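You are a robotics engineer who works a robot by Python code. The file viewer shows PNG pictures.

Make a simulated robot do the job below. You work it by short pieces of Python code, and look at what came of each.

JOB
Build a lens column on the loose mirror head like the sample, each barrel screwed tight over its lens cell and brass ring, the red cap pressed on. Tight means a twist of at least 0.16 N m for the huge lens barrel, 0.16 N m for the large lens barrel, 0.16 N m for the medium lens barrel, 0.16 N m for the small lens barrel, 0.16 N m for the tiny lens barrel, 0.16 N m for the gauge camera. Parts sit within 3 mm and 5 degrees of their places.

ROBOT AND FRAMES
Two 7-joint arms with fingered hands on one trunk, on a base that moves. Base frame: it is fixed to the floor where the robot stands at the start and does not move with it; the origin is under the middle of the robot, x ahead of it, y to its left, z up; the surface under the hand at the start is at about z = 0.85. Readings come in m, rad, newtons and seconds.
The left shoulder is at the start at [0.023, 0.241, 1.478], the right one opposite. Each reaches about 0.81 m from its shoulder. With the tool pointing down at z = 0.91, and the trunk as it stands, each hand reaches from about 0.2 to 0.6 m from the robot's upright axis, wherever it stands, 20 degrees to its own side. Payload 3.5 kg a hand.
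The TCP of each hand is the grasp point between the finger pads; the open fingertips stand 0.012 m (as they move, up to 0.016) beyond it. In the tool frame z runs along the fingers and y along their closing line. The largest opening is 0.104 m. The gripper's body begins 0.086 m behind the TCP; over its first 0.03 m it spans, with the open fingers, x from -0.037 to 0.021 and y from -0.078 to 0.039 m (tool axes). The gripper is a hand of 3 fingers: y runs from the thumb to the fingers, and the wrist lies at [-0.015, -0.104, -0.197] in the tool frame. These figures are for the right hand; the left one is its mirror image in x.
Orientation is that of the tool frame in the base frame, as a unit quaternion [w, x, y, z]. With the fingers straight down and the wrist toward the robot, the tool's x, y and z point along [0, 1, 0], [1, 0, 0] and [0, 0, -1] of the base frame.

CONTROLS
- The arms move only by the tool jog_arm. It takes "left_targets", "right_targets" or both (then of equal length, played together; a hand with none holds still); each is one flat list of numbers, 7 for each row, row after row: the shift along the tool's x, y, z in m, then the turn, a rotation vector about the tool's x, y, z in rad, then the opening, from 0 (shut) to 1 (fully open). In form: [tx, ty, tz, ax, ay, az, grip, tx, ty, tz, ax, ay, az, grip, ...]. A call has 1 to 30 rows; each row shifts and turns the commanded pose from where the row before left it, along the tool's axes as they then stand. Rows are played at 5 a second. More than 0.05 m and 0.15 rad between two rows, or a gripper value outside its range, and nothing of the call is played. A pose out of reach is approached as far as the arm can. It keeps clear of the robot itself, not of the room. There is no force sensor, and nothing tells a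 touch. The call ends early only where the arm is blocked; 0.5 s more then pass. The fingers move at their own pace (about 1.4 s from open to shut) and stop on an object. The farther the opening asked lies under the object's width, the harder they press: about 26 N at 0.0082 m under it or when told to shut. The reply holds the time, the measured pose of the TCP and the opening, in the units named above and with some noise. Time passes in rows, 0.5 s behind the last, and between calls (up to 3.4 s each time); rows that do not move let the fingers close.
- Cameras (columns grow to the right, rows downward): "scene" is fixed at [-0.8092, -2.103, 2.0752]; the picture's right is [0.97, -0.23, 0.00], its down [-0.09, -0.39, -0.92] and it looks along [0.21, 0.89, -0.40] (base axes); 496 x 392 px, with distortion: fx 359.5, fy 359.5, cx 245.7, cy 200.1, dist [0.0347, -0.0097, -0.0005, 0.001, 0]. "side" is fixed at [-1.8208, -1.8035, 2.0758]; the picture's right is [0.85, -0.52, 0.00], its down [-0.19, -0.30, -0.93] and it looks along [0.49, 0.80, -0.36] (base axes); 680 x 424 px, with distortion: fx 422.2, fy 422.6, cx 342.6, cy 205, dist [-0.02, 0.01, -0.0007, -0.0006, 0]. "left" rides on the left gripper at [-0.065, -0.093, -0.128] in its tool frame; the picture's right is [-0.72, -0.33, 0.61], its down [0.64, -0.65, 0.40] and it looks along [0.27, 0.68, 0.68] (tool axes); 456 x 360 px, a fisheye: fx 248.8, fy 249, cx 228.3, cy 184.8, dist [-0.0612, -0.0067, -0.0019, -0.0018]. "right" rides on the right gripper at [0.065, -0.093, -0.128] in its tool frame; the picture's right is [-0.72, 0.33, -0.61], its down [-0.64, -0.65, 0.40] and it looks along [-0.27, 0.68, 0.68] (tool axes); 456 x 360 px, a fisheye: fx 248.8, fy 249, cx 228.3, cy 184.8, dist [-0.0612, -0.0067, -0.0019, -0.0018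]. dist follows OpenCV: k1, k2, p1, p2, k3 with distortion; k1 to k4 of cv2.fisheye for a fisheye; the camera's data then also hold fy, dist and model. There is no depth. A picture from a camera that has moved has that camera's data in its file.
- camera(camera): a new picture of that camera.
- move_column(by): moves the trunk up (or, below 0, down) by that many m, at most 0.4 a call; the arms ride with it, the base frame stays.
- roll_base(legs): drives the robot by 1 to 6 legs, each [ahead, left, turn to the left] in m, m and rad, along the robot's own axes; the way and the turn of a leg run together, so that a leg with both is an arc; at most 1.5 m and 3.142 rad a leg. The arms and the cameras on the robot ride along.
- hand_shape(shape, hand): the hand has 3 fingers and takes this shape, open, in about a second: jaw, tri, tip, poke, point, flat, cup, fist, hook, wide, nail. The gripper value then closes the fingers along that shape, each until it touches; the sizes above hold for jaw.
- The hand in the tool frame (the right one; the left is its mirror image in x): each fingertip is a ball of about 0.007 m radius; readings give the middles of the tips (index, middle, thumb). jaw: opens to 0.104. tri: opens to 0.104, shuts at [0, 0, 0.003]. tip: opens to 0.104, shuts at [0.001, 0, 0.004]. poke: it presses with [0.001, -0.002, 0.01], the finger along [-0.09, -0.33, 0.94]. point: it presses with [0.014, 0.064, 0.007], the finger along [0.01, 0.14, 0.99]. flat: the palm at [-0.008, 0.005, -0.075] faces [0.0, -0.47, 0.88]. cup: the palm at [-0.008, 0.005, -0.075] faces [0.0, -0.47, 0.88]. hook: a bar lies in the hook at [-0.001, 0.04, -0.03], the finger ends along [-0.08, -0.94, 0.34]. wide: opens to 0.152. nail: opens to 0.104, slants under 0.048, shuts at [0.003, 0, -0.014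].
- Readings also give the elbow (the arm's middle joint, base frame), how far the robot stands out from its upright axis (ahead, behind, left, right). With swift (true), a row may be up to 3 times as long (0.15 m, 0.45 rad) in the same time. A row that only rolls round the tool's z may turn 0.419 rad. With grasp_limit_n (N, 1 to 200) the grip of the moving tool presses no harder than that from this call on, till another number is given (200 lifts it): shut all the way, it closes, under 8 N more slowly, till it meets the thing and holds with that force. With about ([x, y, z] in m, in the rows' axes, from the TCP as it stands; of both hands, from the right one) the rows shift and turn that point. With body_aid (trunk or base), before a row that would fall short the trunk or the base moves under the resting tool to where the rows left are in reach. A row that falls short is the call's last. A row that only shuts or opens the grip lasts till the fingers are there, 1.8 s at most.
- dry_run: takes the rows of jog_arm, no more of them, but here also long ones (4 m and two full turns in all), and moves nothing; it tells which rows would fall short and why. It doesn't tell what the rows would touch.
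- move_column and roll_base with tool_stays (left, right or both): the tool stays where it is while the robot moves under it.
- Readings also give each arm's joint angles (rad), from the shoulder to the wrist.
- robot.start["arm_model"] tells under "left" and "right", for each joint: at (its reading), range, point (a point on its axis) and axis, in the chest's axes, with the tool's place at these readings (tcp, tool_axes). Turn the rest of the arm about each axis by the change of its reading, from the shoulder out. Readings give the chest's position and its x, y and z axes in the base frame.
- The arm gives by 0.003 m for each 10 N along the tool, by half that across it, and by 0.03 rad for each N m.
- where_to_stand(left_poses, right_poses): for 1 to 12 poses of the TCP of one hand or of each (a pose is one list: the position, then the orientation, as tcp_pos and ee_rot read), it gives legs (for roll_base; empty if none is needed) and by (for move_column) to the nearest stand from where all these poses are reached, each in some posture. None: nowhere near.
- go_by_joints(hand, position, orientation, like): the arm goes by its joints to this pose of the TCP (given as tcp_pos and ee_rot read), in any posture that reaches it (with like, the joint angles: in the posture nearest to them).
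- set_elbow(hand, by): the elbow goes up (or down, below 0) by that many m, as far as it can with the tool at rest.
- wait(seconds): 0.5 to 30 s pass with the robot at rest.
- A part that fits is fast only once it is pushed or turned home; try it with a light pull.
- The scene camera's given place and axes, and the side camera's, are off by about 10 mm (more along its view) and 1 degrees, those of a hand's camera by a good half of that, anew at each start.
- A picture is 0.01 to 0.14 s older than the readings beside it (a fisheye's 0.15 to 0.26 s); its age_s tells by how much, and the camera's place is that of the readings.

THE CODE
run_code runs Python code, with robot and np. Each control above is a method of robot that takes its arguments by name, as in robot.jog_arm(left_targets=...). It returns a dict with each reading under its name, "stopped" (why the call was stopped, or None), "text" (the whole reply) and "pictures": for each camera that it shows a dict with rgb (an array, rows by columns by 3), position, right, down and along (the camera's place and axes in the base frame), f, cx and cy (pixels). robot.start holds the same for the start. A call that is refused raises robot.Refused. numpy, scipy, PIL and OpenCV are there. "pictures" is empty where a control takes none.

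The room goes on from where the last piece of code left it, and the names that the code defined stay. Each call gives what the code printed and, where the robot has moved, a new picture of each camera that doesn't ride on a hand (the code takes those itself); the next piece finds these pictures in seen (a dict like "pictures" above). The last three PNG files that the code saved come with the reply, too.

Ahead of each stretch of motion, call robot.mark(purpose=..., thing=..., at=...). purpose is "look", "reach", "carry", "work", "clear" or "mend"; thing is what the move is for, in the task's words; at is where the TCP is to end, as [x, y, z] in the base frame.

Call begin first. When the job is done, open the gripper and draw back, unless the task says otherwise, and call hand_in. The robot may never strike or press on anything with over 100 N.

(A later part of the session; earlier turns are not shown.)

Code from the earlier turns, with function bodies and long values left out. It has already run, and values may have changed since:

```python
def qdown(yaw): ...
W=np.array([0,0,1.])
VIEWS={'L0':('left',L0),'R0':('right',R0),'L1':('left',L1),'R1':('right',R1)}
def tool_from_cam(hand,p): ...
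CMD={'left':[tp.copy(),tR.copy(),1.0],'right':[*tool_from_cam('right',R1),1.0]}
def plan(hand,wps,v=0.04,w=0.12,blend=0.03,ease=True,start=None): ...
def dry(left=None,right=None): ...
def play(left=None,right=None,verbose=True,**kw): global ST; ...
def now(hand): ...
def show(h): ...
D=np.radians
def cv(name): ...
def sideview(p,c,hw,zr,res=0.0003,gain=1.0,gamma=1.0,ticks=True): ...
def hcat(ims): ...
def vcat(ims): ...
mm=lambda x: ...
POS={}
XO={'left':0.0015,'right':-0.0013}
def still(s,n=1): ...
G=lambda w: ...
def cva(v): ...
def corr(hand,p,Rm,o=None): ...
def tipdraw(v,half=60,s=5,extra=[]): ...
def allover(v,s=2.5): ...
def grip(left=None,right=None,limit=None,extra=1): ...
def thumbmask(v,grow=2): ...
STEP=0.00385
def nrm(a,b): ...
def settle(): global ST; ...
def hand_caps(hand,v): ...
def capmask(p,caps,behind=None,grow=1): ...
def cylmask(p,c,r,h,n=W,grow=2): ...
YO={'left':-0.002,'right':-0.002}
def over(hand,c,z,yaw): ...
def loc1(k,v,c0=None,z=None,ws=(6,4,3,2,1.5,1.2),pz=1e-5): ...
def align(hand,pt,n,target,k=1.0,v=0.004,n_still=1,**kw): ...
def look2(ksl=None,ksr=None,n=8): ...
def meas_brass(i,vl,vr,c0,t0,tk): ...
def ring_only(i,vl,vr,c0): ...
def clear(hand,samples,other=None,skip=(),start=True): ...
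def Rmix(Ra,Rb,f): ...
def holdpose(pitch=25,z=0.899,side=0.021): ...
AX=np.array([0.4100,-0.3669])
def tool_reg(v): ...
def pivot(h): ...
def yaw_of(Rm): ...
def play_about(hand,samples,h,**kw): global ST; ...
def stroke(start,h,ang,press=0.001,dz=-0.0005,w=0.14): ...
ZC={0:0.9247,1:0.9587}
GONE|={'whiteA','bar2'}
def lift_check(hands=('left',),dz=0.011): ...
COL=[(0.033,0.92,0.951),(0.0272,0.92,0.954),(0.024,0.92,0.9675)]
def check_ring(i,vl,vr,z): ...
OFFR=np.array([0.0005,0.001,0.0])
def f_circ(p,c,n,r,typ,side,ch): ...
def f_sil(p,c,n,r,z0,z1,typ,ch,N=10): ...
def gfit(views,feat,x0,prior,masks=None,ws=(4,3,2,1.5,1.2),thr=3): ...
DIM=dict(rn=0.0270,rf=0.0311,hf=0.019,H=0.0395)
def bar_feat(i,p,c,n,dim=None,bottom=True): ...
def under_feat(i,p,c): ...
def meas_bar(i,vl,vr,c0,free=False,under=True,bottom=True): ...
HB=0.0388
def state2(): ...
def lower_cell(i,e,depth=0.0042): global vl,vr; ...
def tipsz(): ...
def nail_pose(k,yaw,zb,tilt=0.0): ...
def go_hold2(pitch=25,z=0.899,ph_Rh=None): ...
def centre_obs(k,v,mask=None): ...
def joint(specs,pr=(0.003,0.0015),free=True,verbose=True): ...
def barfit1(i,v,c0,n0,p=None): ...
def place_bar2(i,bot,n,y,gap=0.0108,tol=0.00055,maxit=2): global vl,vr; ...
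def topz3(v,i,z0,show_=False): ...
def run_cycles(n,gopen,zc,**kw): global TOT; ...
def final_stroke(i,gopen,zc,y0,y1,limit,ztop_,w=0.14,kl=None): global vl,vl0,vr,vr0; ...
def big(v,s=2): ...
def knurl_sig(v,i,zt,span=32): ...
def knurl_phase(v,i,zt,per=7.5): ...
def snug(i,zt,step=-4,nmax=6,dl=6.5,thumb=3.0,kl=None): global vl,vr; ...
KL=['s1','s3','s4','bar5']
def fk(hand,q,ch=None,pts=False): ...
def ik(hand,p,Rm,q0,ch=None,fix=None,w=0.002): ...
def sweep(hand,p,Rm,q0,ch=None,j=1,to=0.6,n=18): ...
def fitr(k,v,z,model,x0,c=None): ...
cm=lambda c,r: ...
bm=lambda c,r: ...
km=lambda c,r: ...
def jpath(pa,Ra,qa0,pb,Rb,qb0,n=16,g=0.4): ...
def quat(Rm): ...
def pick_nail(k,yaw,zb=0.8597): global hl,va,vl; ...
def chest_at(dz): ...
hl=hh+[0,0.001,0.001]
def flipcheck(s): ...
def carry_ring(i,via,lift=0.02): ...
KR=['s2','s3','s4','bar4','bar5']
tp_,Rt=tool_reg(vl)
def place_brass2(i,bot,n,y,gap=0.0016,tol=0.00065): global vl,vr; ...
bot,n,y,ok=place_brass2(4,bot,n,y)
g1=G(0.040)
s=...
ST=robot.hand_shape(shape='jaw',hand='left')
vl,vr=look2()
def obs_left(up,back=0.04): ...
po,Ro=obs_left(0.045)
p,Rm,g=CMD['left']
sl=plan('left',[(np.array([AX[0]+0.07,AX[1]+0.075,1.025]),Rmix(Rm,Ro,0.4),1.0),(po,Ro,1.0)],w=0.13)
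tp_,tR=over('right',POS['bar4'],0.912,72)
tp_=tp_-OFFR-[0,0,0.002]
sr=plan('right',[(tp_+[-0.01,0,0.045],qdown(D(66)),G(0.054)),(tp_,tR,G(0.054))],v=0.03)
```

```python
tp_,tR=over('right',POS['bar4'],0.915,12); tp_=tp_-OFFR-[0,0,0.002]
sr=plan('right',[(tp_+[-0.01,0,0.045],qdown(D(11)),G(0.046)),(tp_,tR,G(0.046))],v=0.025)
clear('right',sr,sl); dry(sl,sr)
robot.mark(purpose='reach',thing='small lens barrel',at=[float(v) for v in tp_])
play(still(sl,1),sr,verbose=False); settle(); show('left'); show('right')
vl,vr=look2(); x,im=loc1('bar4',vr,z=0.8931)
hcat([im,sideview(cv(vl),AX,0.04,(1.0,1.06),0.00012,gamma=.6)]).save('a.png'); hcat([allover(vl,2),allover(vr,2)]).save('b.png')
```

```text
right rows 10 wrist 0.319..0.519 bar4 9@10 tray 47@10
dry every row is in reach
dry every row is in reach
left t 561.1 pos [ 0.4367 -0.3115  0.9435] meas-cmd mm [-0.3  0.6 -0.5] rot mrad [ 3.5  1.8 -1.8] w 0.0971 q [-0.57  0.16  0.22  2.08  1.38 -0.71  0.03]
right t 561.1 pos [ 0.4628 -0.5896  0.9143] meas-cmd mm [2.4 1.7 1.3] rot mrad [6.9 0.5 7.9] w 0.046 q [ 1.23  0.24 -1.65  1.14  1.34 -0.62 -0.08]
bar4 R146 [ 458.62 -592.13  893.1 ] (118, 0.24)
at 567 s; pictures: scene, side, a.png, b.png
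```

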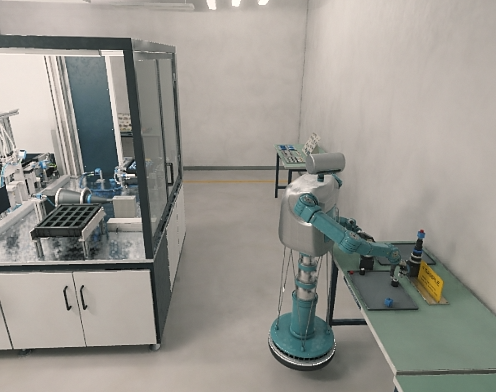

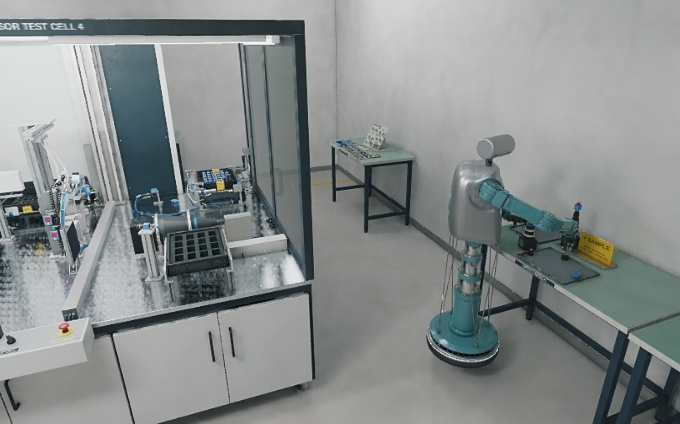

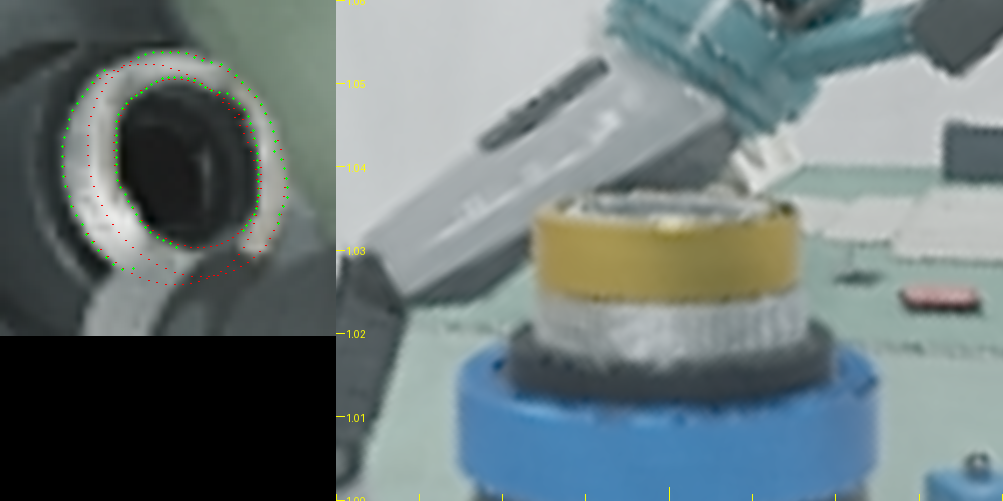

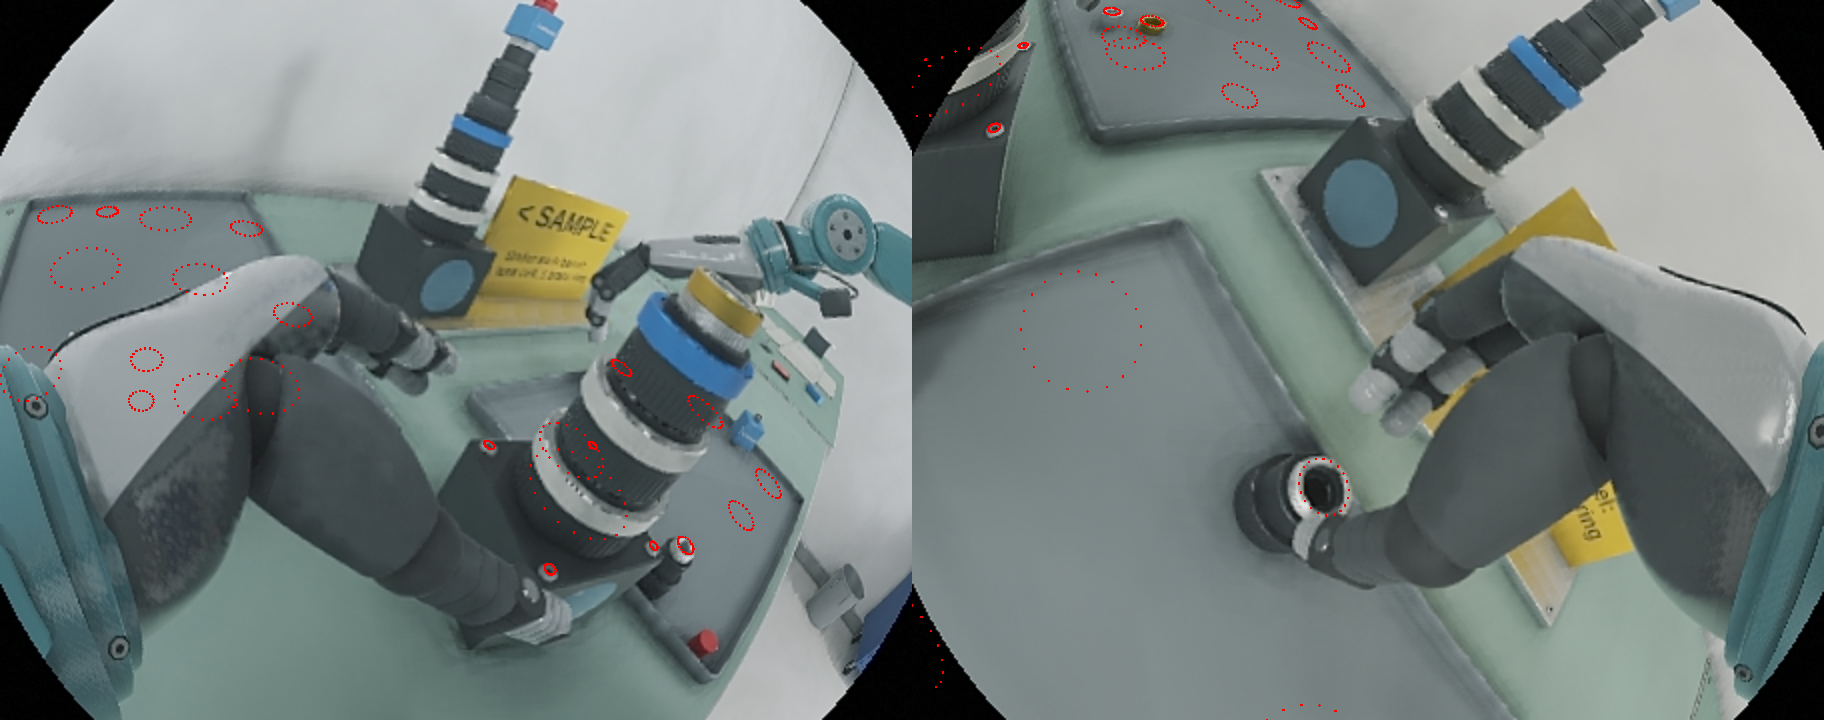

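```python
POS['bar4']=x.copy(); YO['right']=-0.001; XO['right']=-0.002
pc,Rc=corr('right',*over('right',POS['bar4'],0.8848,12))
sr=still(plan('right',[(pc,Rc,G(0.042))],v=0.012),1); dry(right=sr); play(right=sr); grip(right=0.0,limit=10,extra=1); print(ST['right_fingertips'])
vl,vr=look2(); x,im=loc1('bar4',vr,z=0.8931); tp_,Rt=tool_from_cam('right',VIEWS[vr][1]); hr=Rt.T@(x-tp_); print(mm(hr)); GONE.add('bar4'); va=vr
hcat([im,tipdraw(vr,50,5)]).save('b.png')
robot.mark(purpose='carry',thing='small lens barrel, over its cell and ring',at=[float(AX[0]),float(AX[1]),1.055])
ok=lift_check(('right',))
def carry_bar2(i,yaw=60,via=None,gap=0.004):
    zt=ZC[i-1]+0.0092; Rw=qdown(D(yaw)); tc=np.r_[AX,zt+gap+HB]-Rw@hr-np.array([0,0.001,0.0025]); p=CMD['right'][0]; zs=tc[2]+0.016; y0=yaw_of(CMD['right'][1])
    via=p[:2]*0.5+tc[:2]*0.5 if via is None else np.array(via)
    s=plan('right',[(p+[0,0,0.05],None,None),(np.r_[via,zs],qdown(D(yaw*0.5+y0*0.5)),None),(np.r_[tc[:2],zs],Rw,None),(tc+[0,0,0.004],Rw,None)],v=0.03,blend=0.014); s=s+[(tc,Rw,0.0)]
    clear('right',s,[CMD['left']]); dry(right=s); print([(round(np.hypot(*(q[0][:2]-AX))*1e3),round((q[0][2]-hr[2]-HB)*1e3)) for q in s]); return s
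s=carry_bar2(4)
```

```text
dry every row is in reach
right t 571.1 pos [ 0.4587 -0.5896  0.8865] meas-cmd mm [1.9 2.1 3. ] rot mrad [ 1.8 -3.9  8.7] w 0.0426 q [ 1.18  0.22 -1.66  1.08  1.31 -0.56 -0.1 ]
right t 573.4 pos [ 0.4587 -0.5897  0.8863] meas-cmd mm [1.8 2.  2.8] rot mrad [ 1.8 -3.8  8.5] w 0.0253 q [ 1.17  0.22 -1.66  1.08  1.31 -0.56 -0.1 ]
[[0.0056, 0.0186, 0.004], [-0.0109, 0.0193, 0.0038], [-0.0001, -0.0207, 0.0026]]
bar4 R147 [ 459.08 -592.45  893.1 ] (123, 0.26)
[-2.9  -0.22 -6.56]
lifted True {'right': (0.0253, 0.0245)}
right rows 14 wrist 0.430..0.521 column 23@14 tray 28@0
dry every row is in reach
[(227, 879), (226, 908), (211, 933), (192, 956), (173, 979), (154, 1003), (135, 1026), (116, 1048), (89, 1054), (59, 1054), (29, 1054), (2, 1052), (2, 1042), (2, 1038)]
at 580 s; pictures: scene, side, b.png
```

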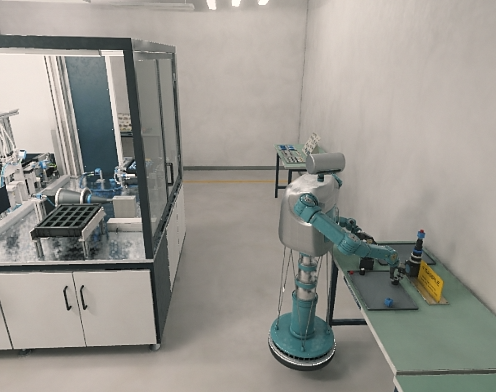

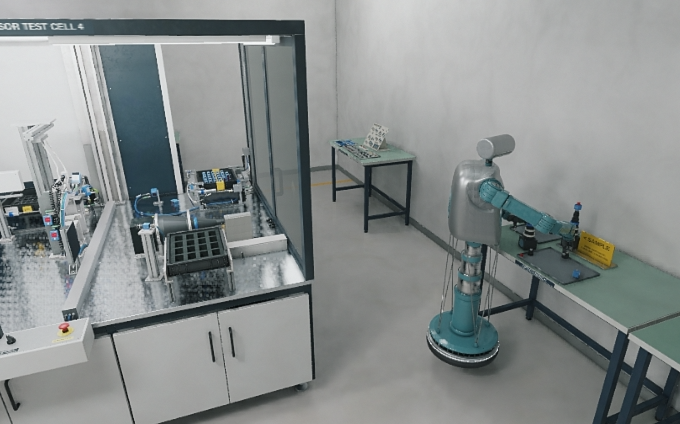

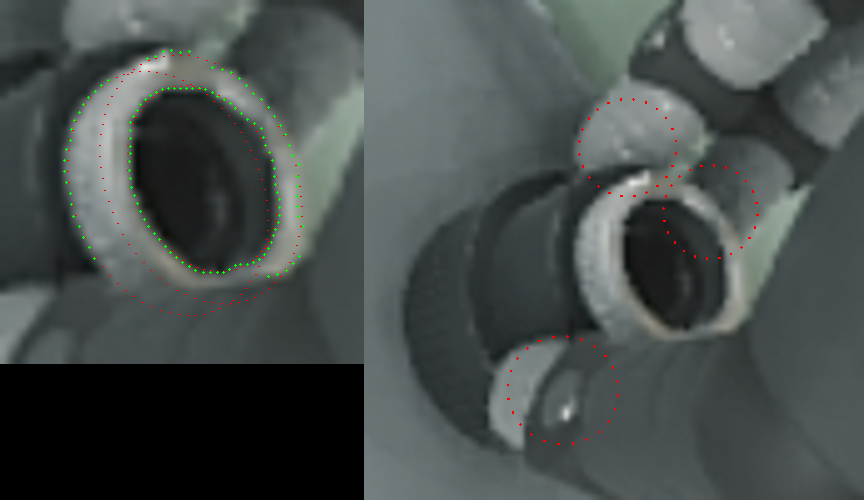

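```python
play(right=still(s,1),verbose=False); settle(); show('right'); print(ST['right_fingertips'])
vl,vr=look2(); hcat([allover(vl,2),allover(vr,2)]).save('b.png')
KLO=['s1','s3','s4','bar5']; KLH=KLO; KRH=['s3','s4','s2','bar5']
joint([(vl,KLH),(vr,KRH)]); tp_,Rt=tool_reg(vr); print(mm(tp_+Rt@hr)); bot,n,y=meas_bar(4,vl,vr,tp_+Rt@hr)
hcat([sideview(cva(v),AX,0.035,(1.01,1.09),0.00013,gamma=.6) for v in (vl,vr)]).save('c.png')
```

```text
right t 586.3 pos [ 0.4042 -0.3672  1.0732] meas-cmd mm [0.7 2.5 3.5] rot mrad [ 4.  -3.4 11.3] w 0.0245 q [ 1.46  0.13 -1.56  1.66  1.63 -0.97 -0.38]
[[0.0056, 0.0186, 0.004], [-0.0107, 0.0179, 0.0043], [-0.0005, -0.0216, 0.0038]]
head [ 406.04 -370.38] -27.4 adj [[-0.9, 2.5, 0.5, 0.7, -1.1, 0.5], [-0.5, 1.2, 0.5, -1.2, -0.0, -0.6]] outliers []
[ 405.22 -368.86 1079.02]
bar top [ 405.91 -369.22 1079.16] tilt [22.49  6.24] sd [0.07 0.06 0.07 3.09 4.7 ] (249, 0.23) | under [ 406.74 -370.55 1026.29] (145, 0.56) -AX [ 0.7  -0.17] | bottom-under [-1.7   1.08 14.08]
at 592 s; pictures: scene, side, b.png, a.png, c.png
```

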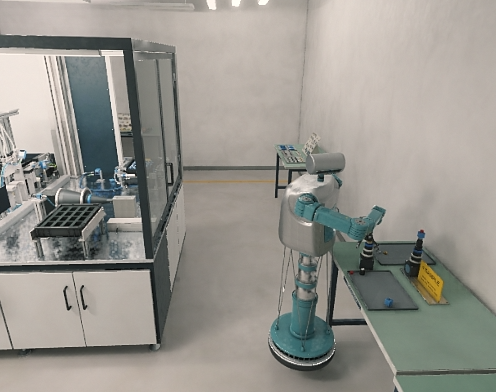

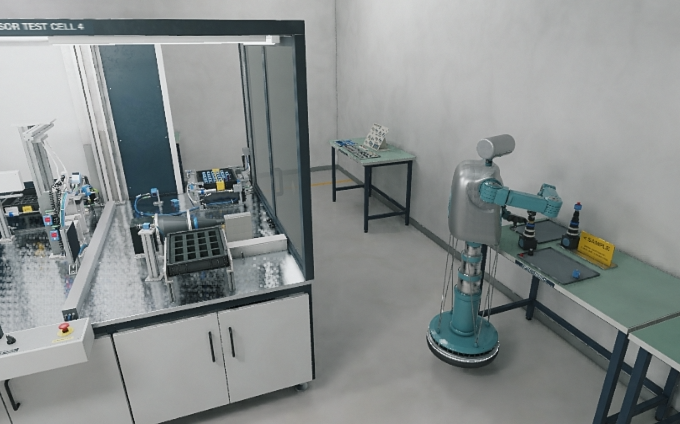

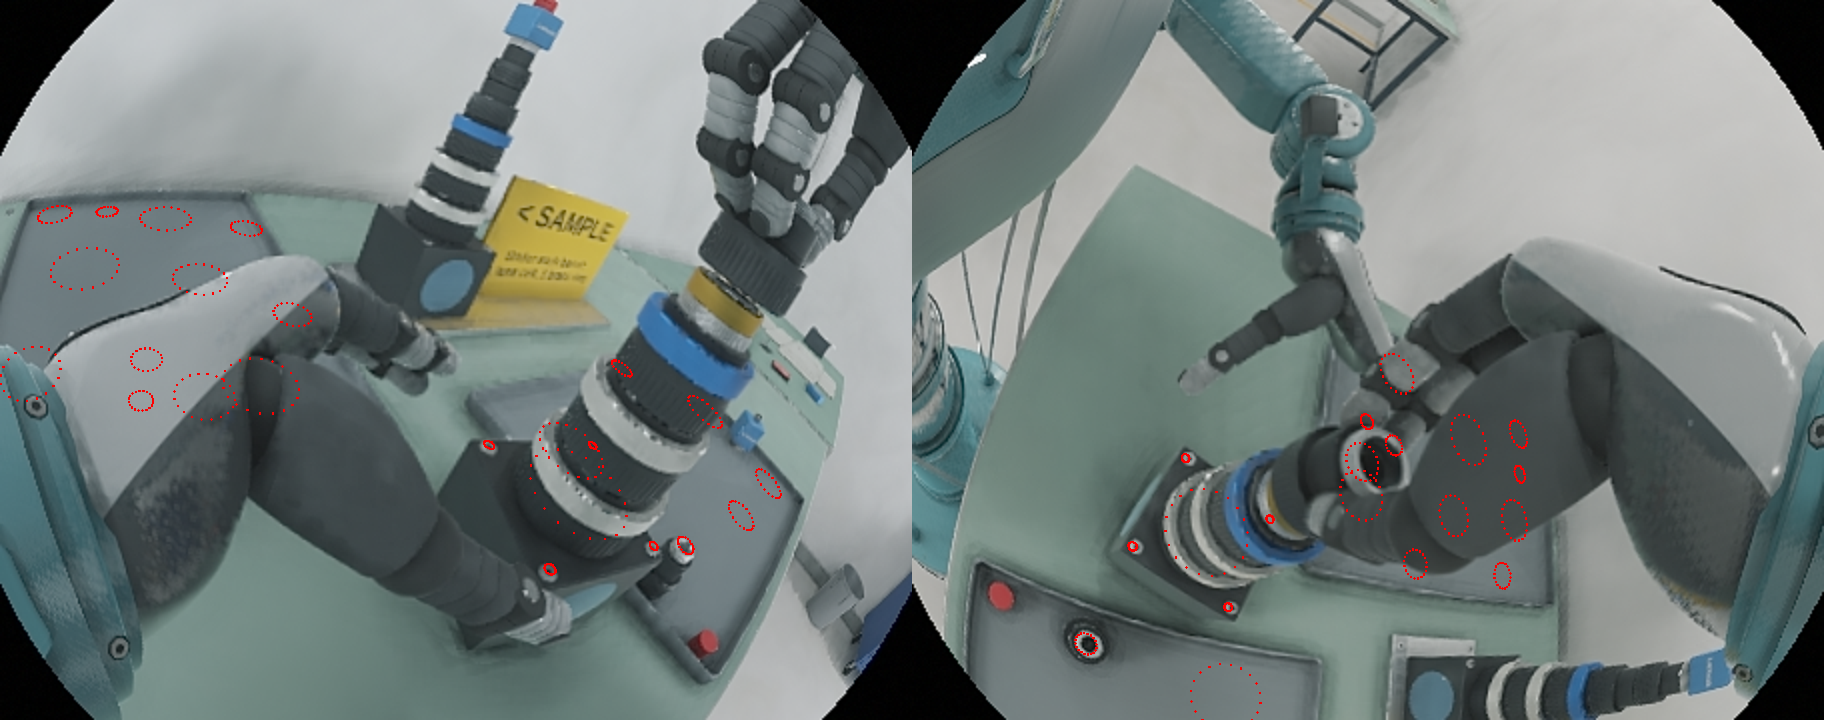

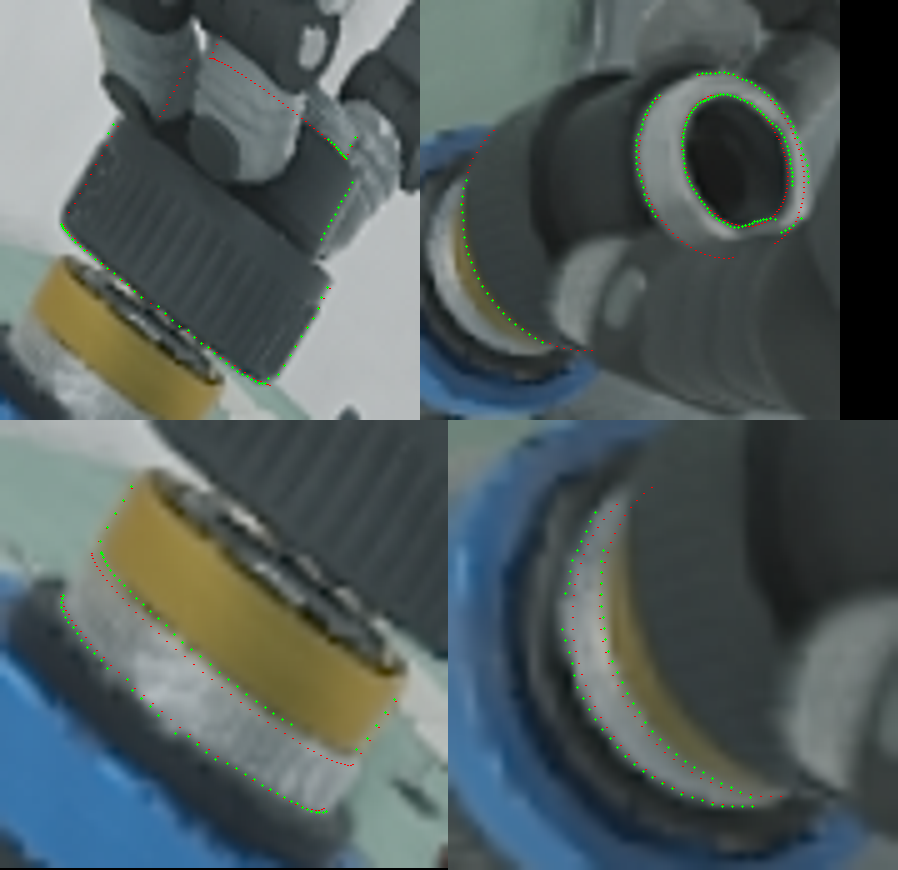

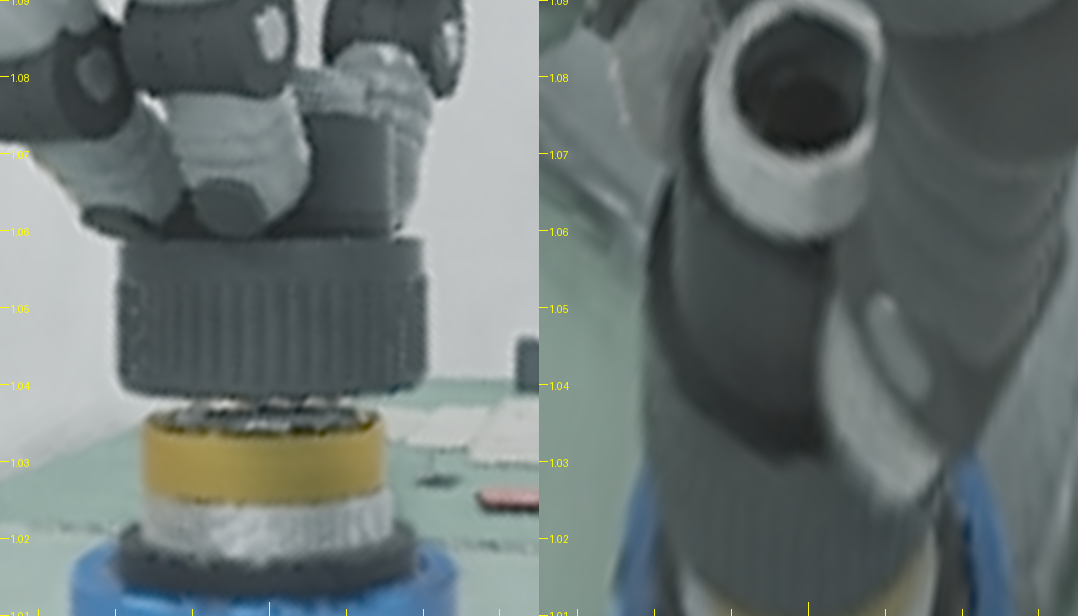

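```python
def under_feat2(i,p,c,hc,dr=(0,0)):
    d=STEP*(i-1); el=(p['position'][2]-c[2])/np.linalg.norm(np.array(p['position'])-c); cr=c+np.r_[dr,0]
    F=[f_circ(p,c-[0,0,hc],W,0.0277-d,-1,'near_dn','lum'),f_circ(p,cr,W,0.0274-d,-1,'near_dn','brass')]
    if el<0.5: F+=[f_sil(p,cr,W,0.0274-d,0.001,0.007,-1,'brass',5),f_sil(p,c,W,0.0304-d,-0.011,-0.0075,0,'lum',4)]
    return F
ps=[cva(vl),cva(vr)]; c0b=bot+HB*n; mk=[thumbmask(vl)|capmask(ps[0],hand_caps('right',vr),c0b,grow=4),thumbmask(vr)]
mk2=[m|cylmask(p,c0b-0.019*n,DIM['rf']-STEP*3,HB-0.019,n,grow=1) for m,p in zip(mk,ps)]
yy,sd2,q2,i2=gfit(ps,lambda x,j,p:under_feat2(4,p,x[:3],x[3],x[4:6])[:3],[*AX,ZC[3],0.006,0,0],[.001,.001,.0005,.002,.0004,.0004],masks=mk2,ws=(3,2,1.5,1.2)); print(mm(yy),mm(sd2),q2,mm(yy[:2]-AX)); i2.save('a.png')
```

```text
[ 4.06280e+02 -3.70410e+02  1.02729e+03  6.21000e+00  4.40000e-01
 -7.00000e-02] [0.1  0.1  0.06 0.1  0.15 0.17] (161, 0.17) [ 0.24 -0.03]
at 592 s; pictures: a.png
```

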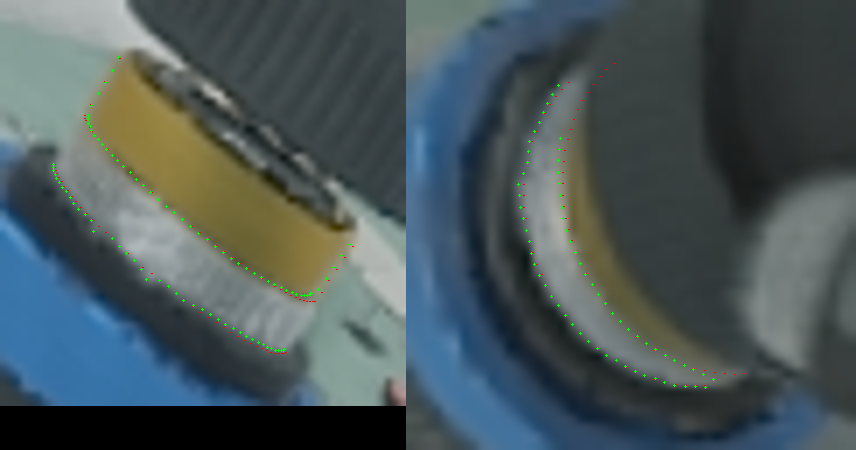

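```python
def meas_bar2(i,vl,vr,c0):
    ps=[cva(vl),cva(vr)]; mk=[thumbmask(vl)|capmask(ps[0],hand_caps('right',vr),c0,grow=4),thumbmask(vr)]
    x,sd,q,i1=gfit(ps,lambda x,j,p:bar_feat(i,p,x[:3],nrm(x[3],x[4])),[*c0,0,0],[.005]*3+[.05,.05],masks=mk,ws=(4,3,2,1.5,1.2)); n=nrm(x[3],x[4]); bot=x[:3]-HB*n
    mk2=[m|cylmask(p,x[:3]-0.019*n,DIM['rf']-STEP*(i-1),HB-0.019,n,grow=1) for m,p in zip(mk,ps)]
    yy,sd2,q2,i2=gfit(ps,lambda x,j,p:under_feat2(i,p,x[:3],0.0062,x[3:5])[:3],[*AX,ZC[i-1]+0.0005,0,0],[.001,.001,.0005,.0004,.0004],masks=mk2,ws=(3,2,1.5,1.2)); y=yy[:3]+np.r_[0.4*yy[3:5],-0.0005]
    print('bar top',mm(x[:3]),'tilt',mm(x[3:5]),q,'| collar',mm(yy),q2,'-AX',mm(yy[:2]-AX),'| bottom-target',mm(bot-y)); vcat([i1,i2]).save('a.png'); return bot,n,y
y=np.array([0.40645,-0.37043,1.0268])
align('right',bot,n,y+[0,0,0.0118],k=0.9); settle()
vl,vr=look2(); joint([(vl,KLH),(vr,KRH)]); bot,n,y=meas_bar2(4,vl,vr,y+[0,0,0.0118+HB])
hcat([sideview(cva(v),AX,0.035,(1.01,1.09),0.00013,gamma=.6) for v in (vl,vr)]).save('c.png')
```

```text
head [ 405.87 -370.42] -27.28 adj [[-0.8, 2.8, 1.0, 0.5, -1.2, 0.5], [-0.4, -0.2, -0.3, 0.2, -0.2, -0.3]] outliers []
bar top [ 406.59 -370.4  1077.41] tilt [16.14 -3.86] (253, 0.27) | collar [ 4.06080e+02 -3.70440e+02  1.02721e+03  5.60000e-01 -3.30000e-01] (160, 0.19) -AX [ 0.21 -0.02] | bottom-target [-0.34  0.32 11.9 ]
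at 600 s; pictures: scene, side, a.png, c.png
```

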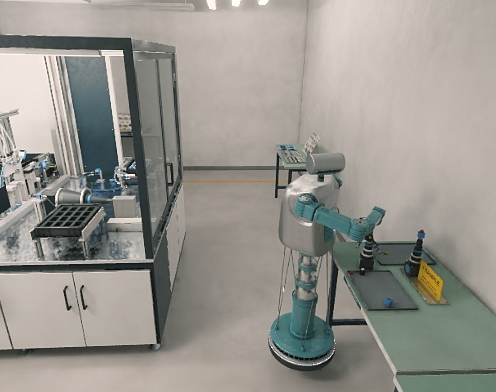

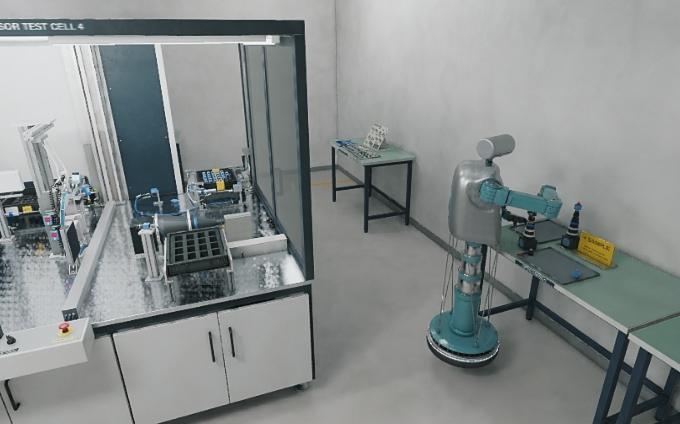

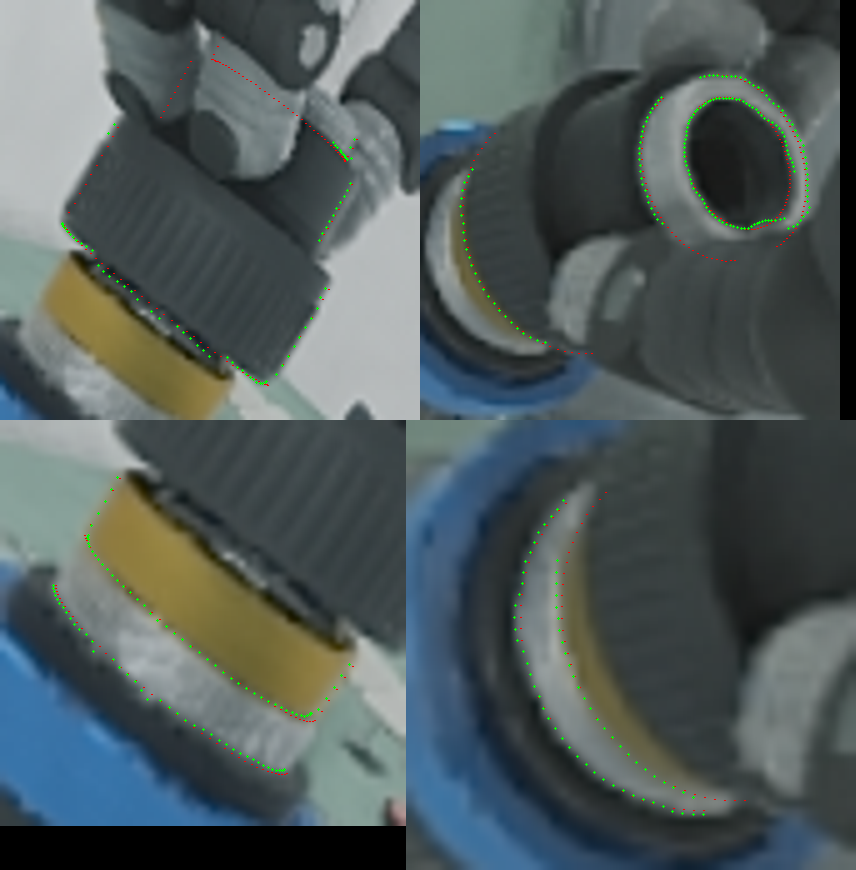

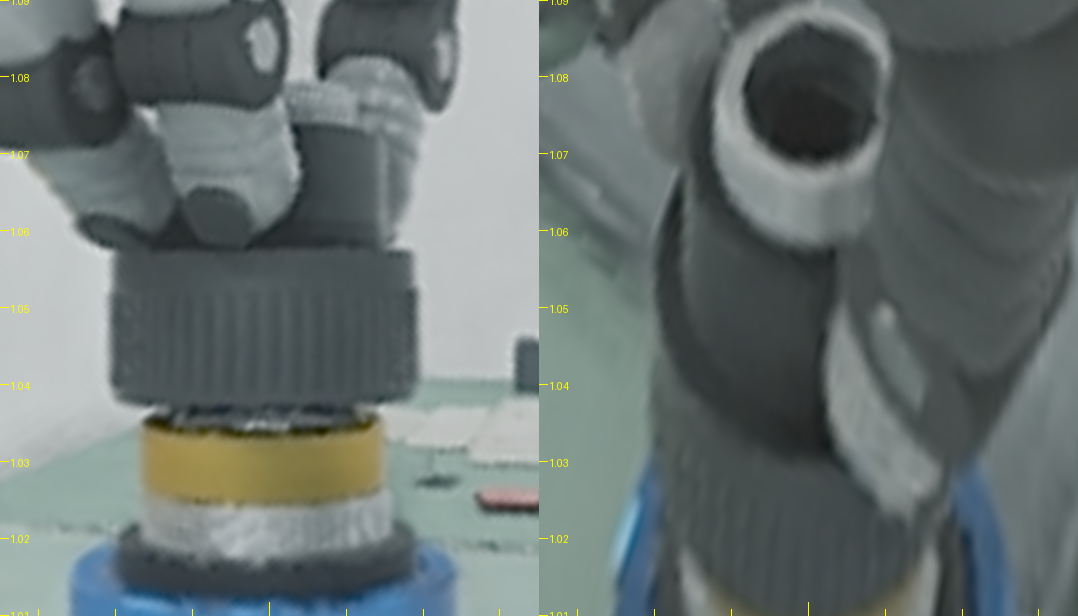

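```python
p,Rm,g=CMD['right']; a=p+[-0.0001,-0.0002,-0.0015]; b=np.r_[a[:2],p[2]-0.0145]
play(right=still([(a,Rm,g)]+plan('right',[(b,None,None)],v=0.0025,ease=False,start=(a,Rm,g)),1),verbose=False); settle(); show('right'); print(ST['right_fingertips'])
vl,vr=look2(); joint([(vl,KLH),(vr,KRH)]); bot,n,y=meas_bar(4,vl,vr,np.r_[AX,1.0635],under=False,bottom=False)
hcat([sideview(cva(v),AX,0.035,(1.0,1.08),0.00013,gamma=.6) for v in (vl,vr)]).save('c.png')
```

```text
right t 605.1 pos [ 0.4034 -0.3692  1.0573] meas-cmd mm [-0.8  1.8  3.9] rot mrad [ 7.   1.7 13.9] w 0.0237 q [ 1.42  0.14 -1.57  1.66  1.6  -0.94 -0.4 ]
[[0.0058, 0.0189, 0.0041], [-0.0112, 0.0195, 0.0034], [-0.0005, -0.0216, 0.0038]]
head [ 405.93 -370.42] -27.32 adj [[-0.8, 3.7, 1.8, 0.4, -1.3, 0.3], [0.3, 0.2, -0.8, 0.2, 0.4, -1.0]] outliers []
bar top [ 406.11 -370.29 1063.32] tilt [-20.75 -15.84] sd [ 0.12  0.08  0.13  5.44 10.69] (203, 0.22) | under [ 405.93 -370.42 1026.8 ] None -AX [0. 0.] | bottom-under [ 0.99  0.75 -2.26]
at 611 s; pictures: scene, side, a.png, c.png
```

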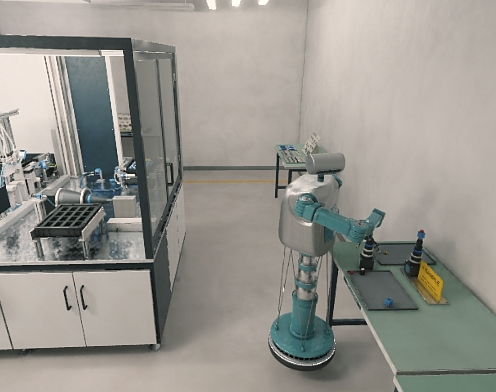

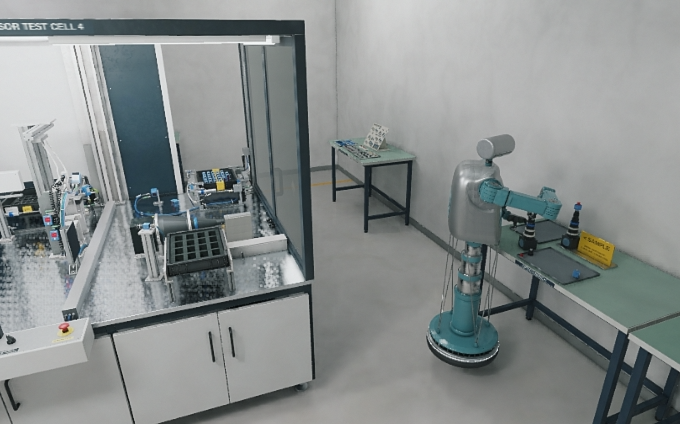

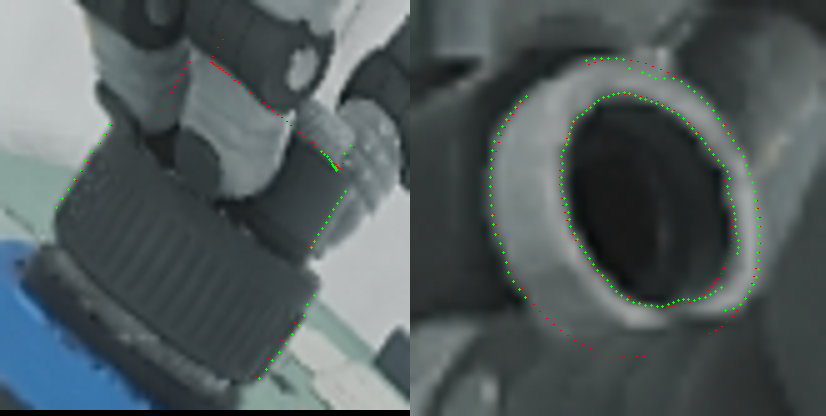

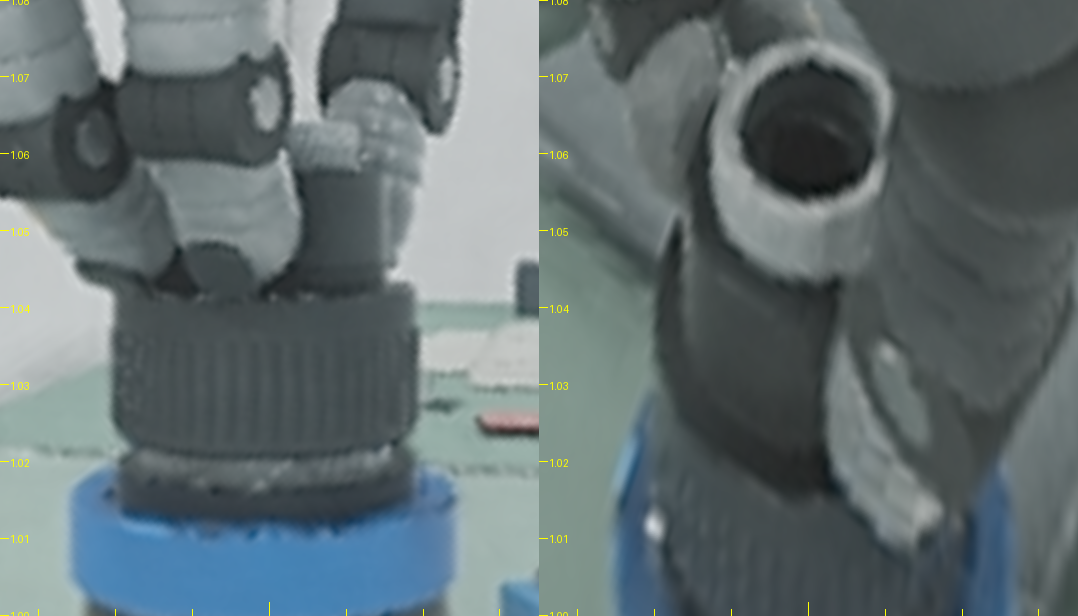

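```python
def to_hold(side=0.026,press=0.002):
    ph,Rh=holdpose(25,0.899,side); o=now('left')[0]-CMD['left'][0]; ph=ph+0.002*Rh[:,1]-np.array([0.0008,0.001,-0.0008])
    s=plan('left',[(ph-0.022*Rh[:,2]+[0,0,0.004],Rh,1.0),(ph,Rh,1.0)],v=0.018,blend=0.012); clear('left',s,[CMD['right']]); dry(s)
    robot.mark(purpose='reach',thing='mirror head, to hold it',at=[float(v) for v in ph])
    play(still(s,1),verbose=False); settle(); show('left')
    v,_=look2(); joint([(v,['s1','s3','s4'])],verbose=False); tpl,Rl=tool_reg(v); e=Rl.T@(np.r_[AX,0.899]-tpl); print('head in left tool',mm(e)); return e
e=to_hold()
```

```text
left rows 5 wrist 0.343..0.381 cube 9@5 tray 26@5 column 26@4
dry every row is in reach
left t 615.4 pos [ 0.4201 -0.3493  0.9003] meas-cmd mm [0.2 0.5 0.5] rot mrad [ 3.7 -0.  -0.4] w 0.0971 q [-0.49  0.23  0.    1.92  1.42 -0.49 -0.05]
head in left tool [-9.23 -2.94 22.3 ]
at 621 s; pictures: scene, side
```

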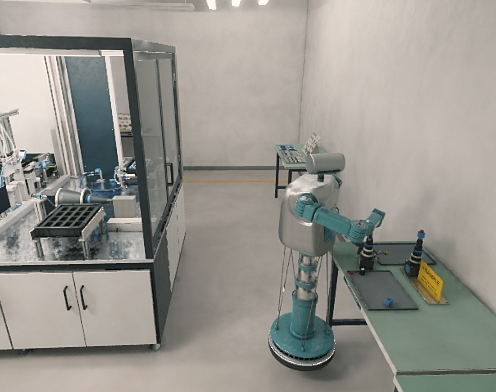

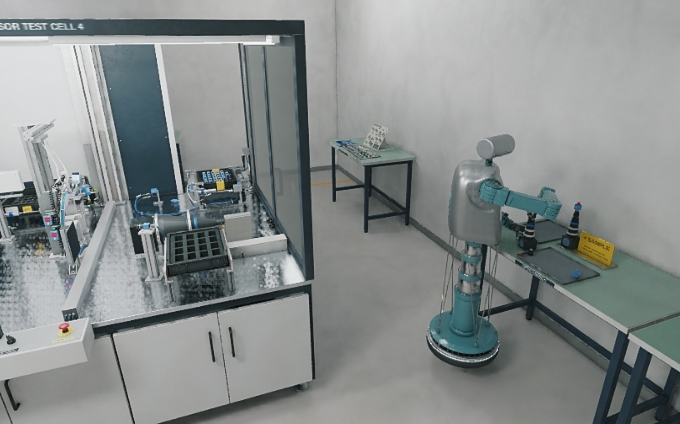

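```python
p,Rm,g=CMD['left']; play([(p,Rm,0.0),(p-[0,0,0.001],Rm,0.0),(p-[0,0,0.002],Rm,0.0)],grasp_limit_n=22); settle(); print(ST['left_fingertips'],ST['left_width']); state2()
vl0,vr0=look2(); KLH=['s1','s3','s4','bar5','brass5','cell5']; joint([(vl0,KLH),(vr0,KRH)])
x,im=loc1('bar4',vr0,c0=np.r_[AX,1.0635],z=now('right')[0][2]+0.0064); tp_,Rt=tool_from_cam('right',VIEWS[vr0][1]); hh=Rt.T@(x-tp_); print(mm(hh))
h1=np.r_[hh[:2]+[0,0],0]; print('pivot',pivot(h1),AX)
s=stroke(CMD['right'],h1,-55-yaw_of(CMD['right'][1]),press=0.001,dz=-0.0004,w=0.14)
clear('right',s,[CMD['left']]); dry(right=s)
hcat([big(vl0),big(vr0)]).save('a.png')
```

```text
left t 624.3 pos [ 0.4202 -0.3485  0.8996] meas-cmd mm [0.4 1.2 1.8] rot mrad [ 2.8  1.  -0.3] w 0.0816 q [-0.49  0.23  0.    1.91  1.43 -0.49 -0.07]
[[-0.0064, 0.049, 0.0064], [0.0118, 0.0422, 0.0036], [-0.0003, -0.0466, 0.0027]] 0.0803
t 624.8 L rotz -1.6 Lpos [0.9 0.4 1.6] | R rotz 13.4 Rpos [-0.7  2.   3.8] z 1057.3 w 0.0244 tipx [5.4, -11.2, -0.5] q7 -0.40
head [ 406.18 -370.67] -27.43 adj [[2.1, -0.8, -0.8, -0.2, -0.3, -0.3], [1.2, 0.4, -2.3, 0.4, 0.2, -1.2]] outliers ['L152:s1 0.5']
bar4 R152 [ 406.31 -370.31 1063.7 ] (119, 0.3)
[-3.21  0.38 -6.36]
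pivot [ 0.40712375 -0.37228875  1.05351125] [ 0.40617833 -0.3706665 ]
right rows 16 wrist 0.370..0.432 column 5@16 chest 38@15
dry every row is in reach
at 625 s; pictures: scene, side, a.png
```

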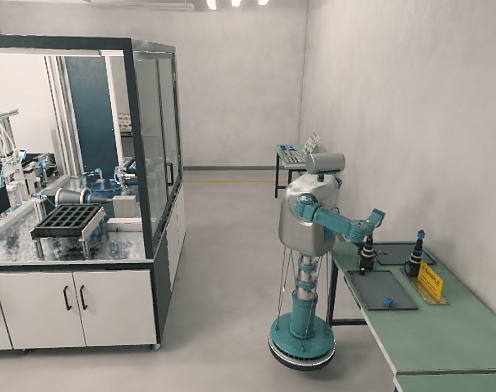

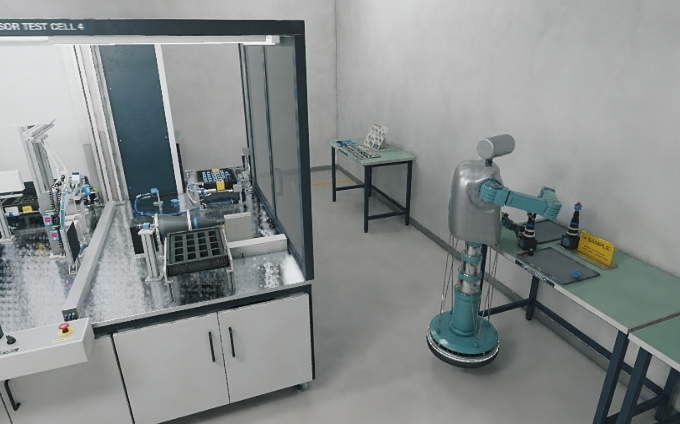

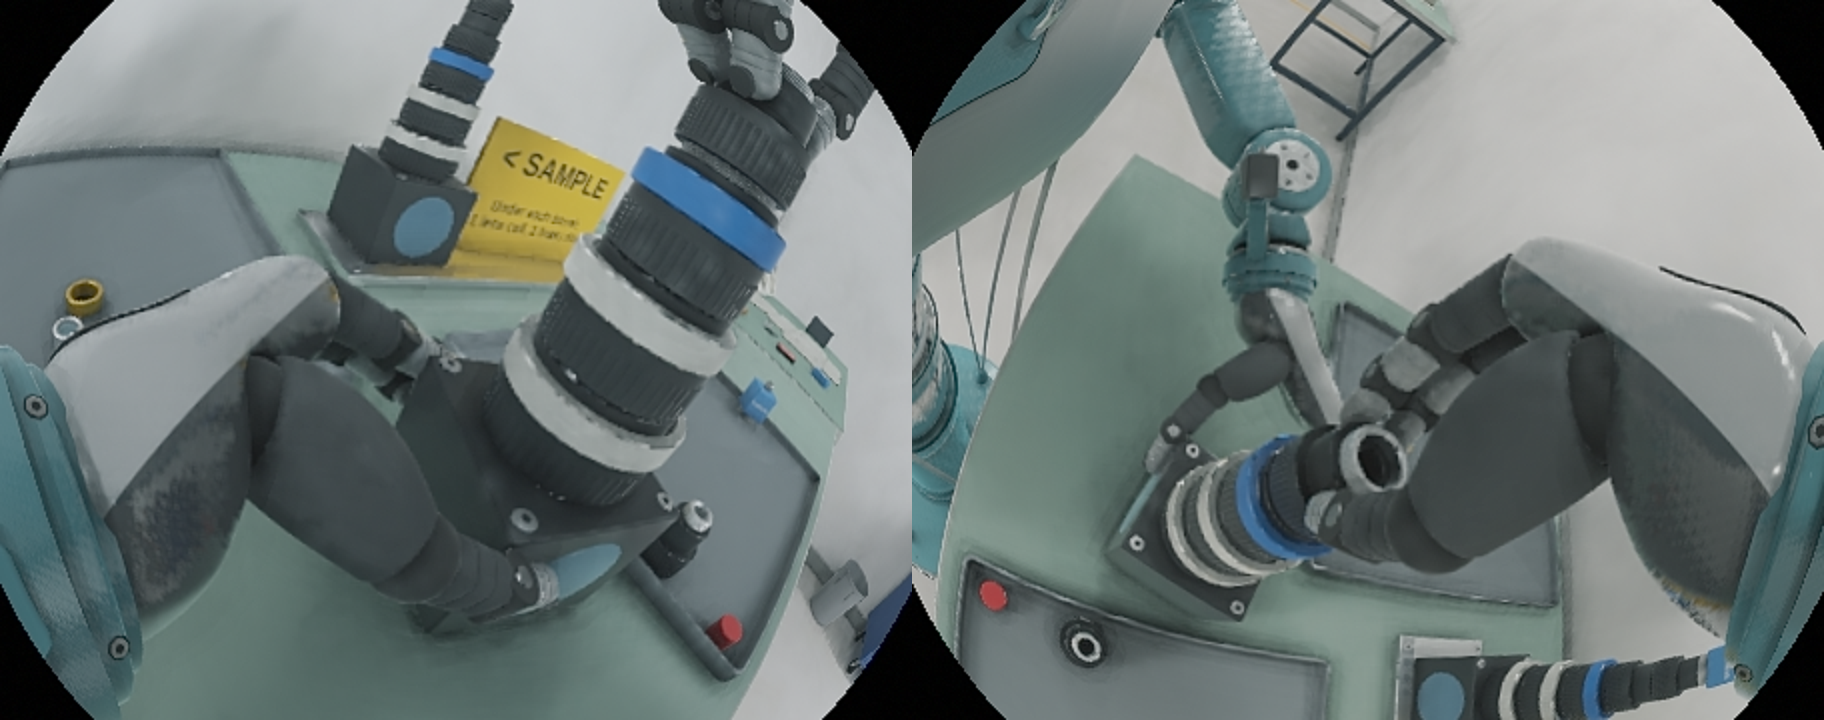

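```python
s=[(a+np.array([-0.0008,0.0012,0])*(j+1)/len(s),b,c) for j,(a,b,c) in enumerate(s)]
robot.mark(purpose='work',thing='small lens barrel, screw it down',at=[float(AX[0]),float(AX[1]),1.056])
play_about('right',still(s,1),h1); settle(); state2(); print(ST['right_fingertips'])
vl,vr=look2(); joint([(vl,KLH)])
def botz(v,i,z0):
    """height of barrel i's top, from the top edge of its foot and its lower edge, relative to the neck below; side view strip"""
    return sideview(cva(v),AX,0.03,(z0-0.055,z0+0.008),0.0001,gamma=.55)
print(topz3(vl0,4,1.0635),topz3(vl,4,1.0635))
hcat([botz(v,4,1.0635) for v in (vl0,vl)]).save('b.png')
```

```text
t 628.8 L rotz -0.9 Lpos [0.5 0.4 1.5] | R rotz 1.9 Rpos [0.4 0.3 3.8] z 1055.8 w 0.0253 tipx [5.4, -11.2, -0.5] q7 1.98
[[0.0054, 0.0186, 0.0041], [-0.0112, 0.0186, 0.004], [-0.0005, -0.0216, 0.0038]]
head [ 405.99 -371.  ] -27.2 adj [[3.9, -0.0, -0.3, -0.4, -0.7, 0.1]] outliers ['L153:s1 0.9']
([0.15, 1064.79], (36, 0.22)) ([-0.72, 1064.47], (38, 0.14))
at 629 s; pictures: scene, side, b.png
```

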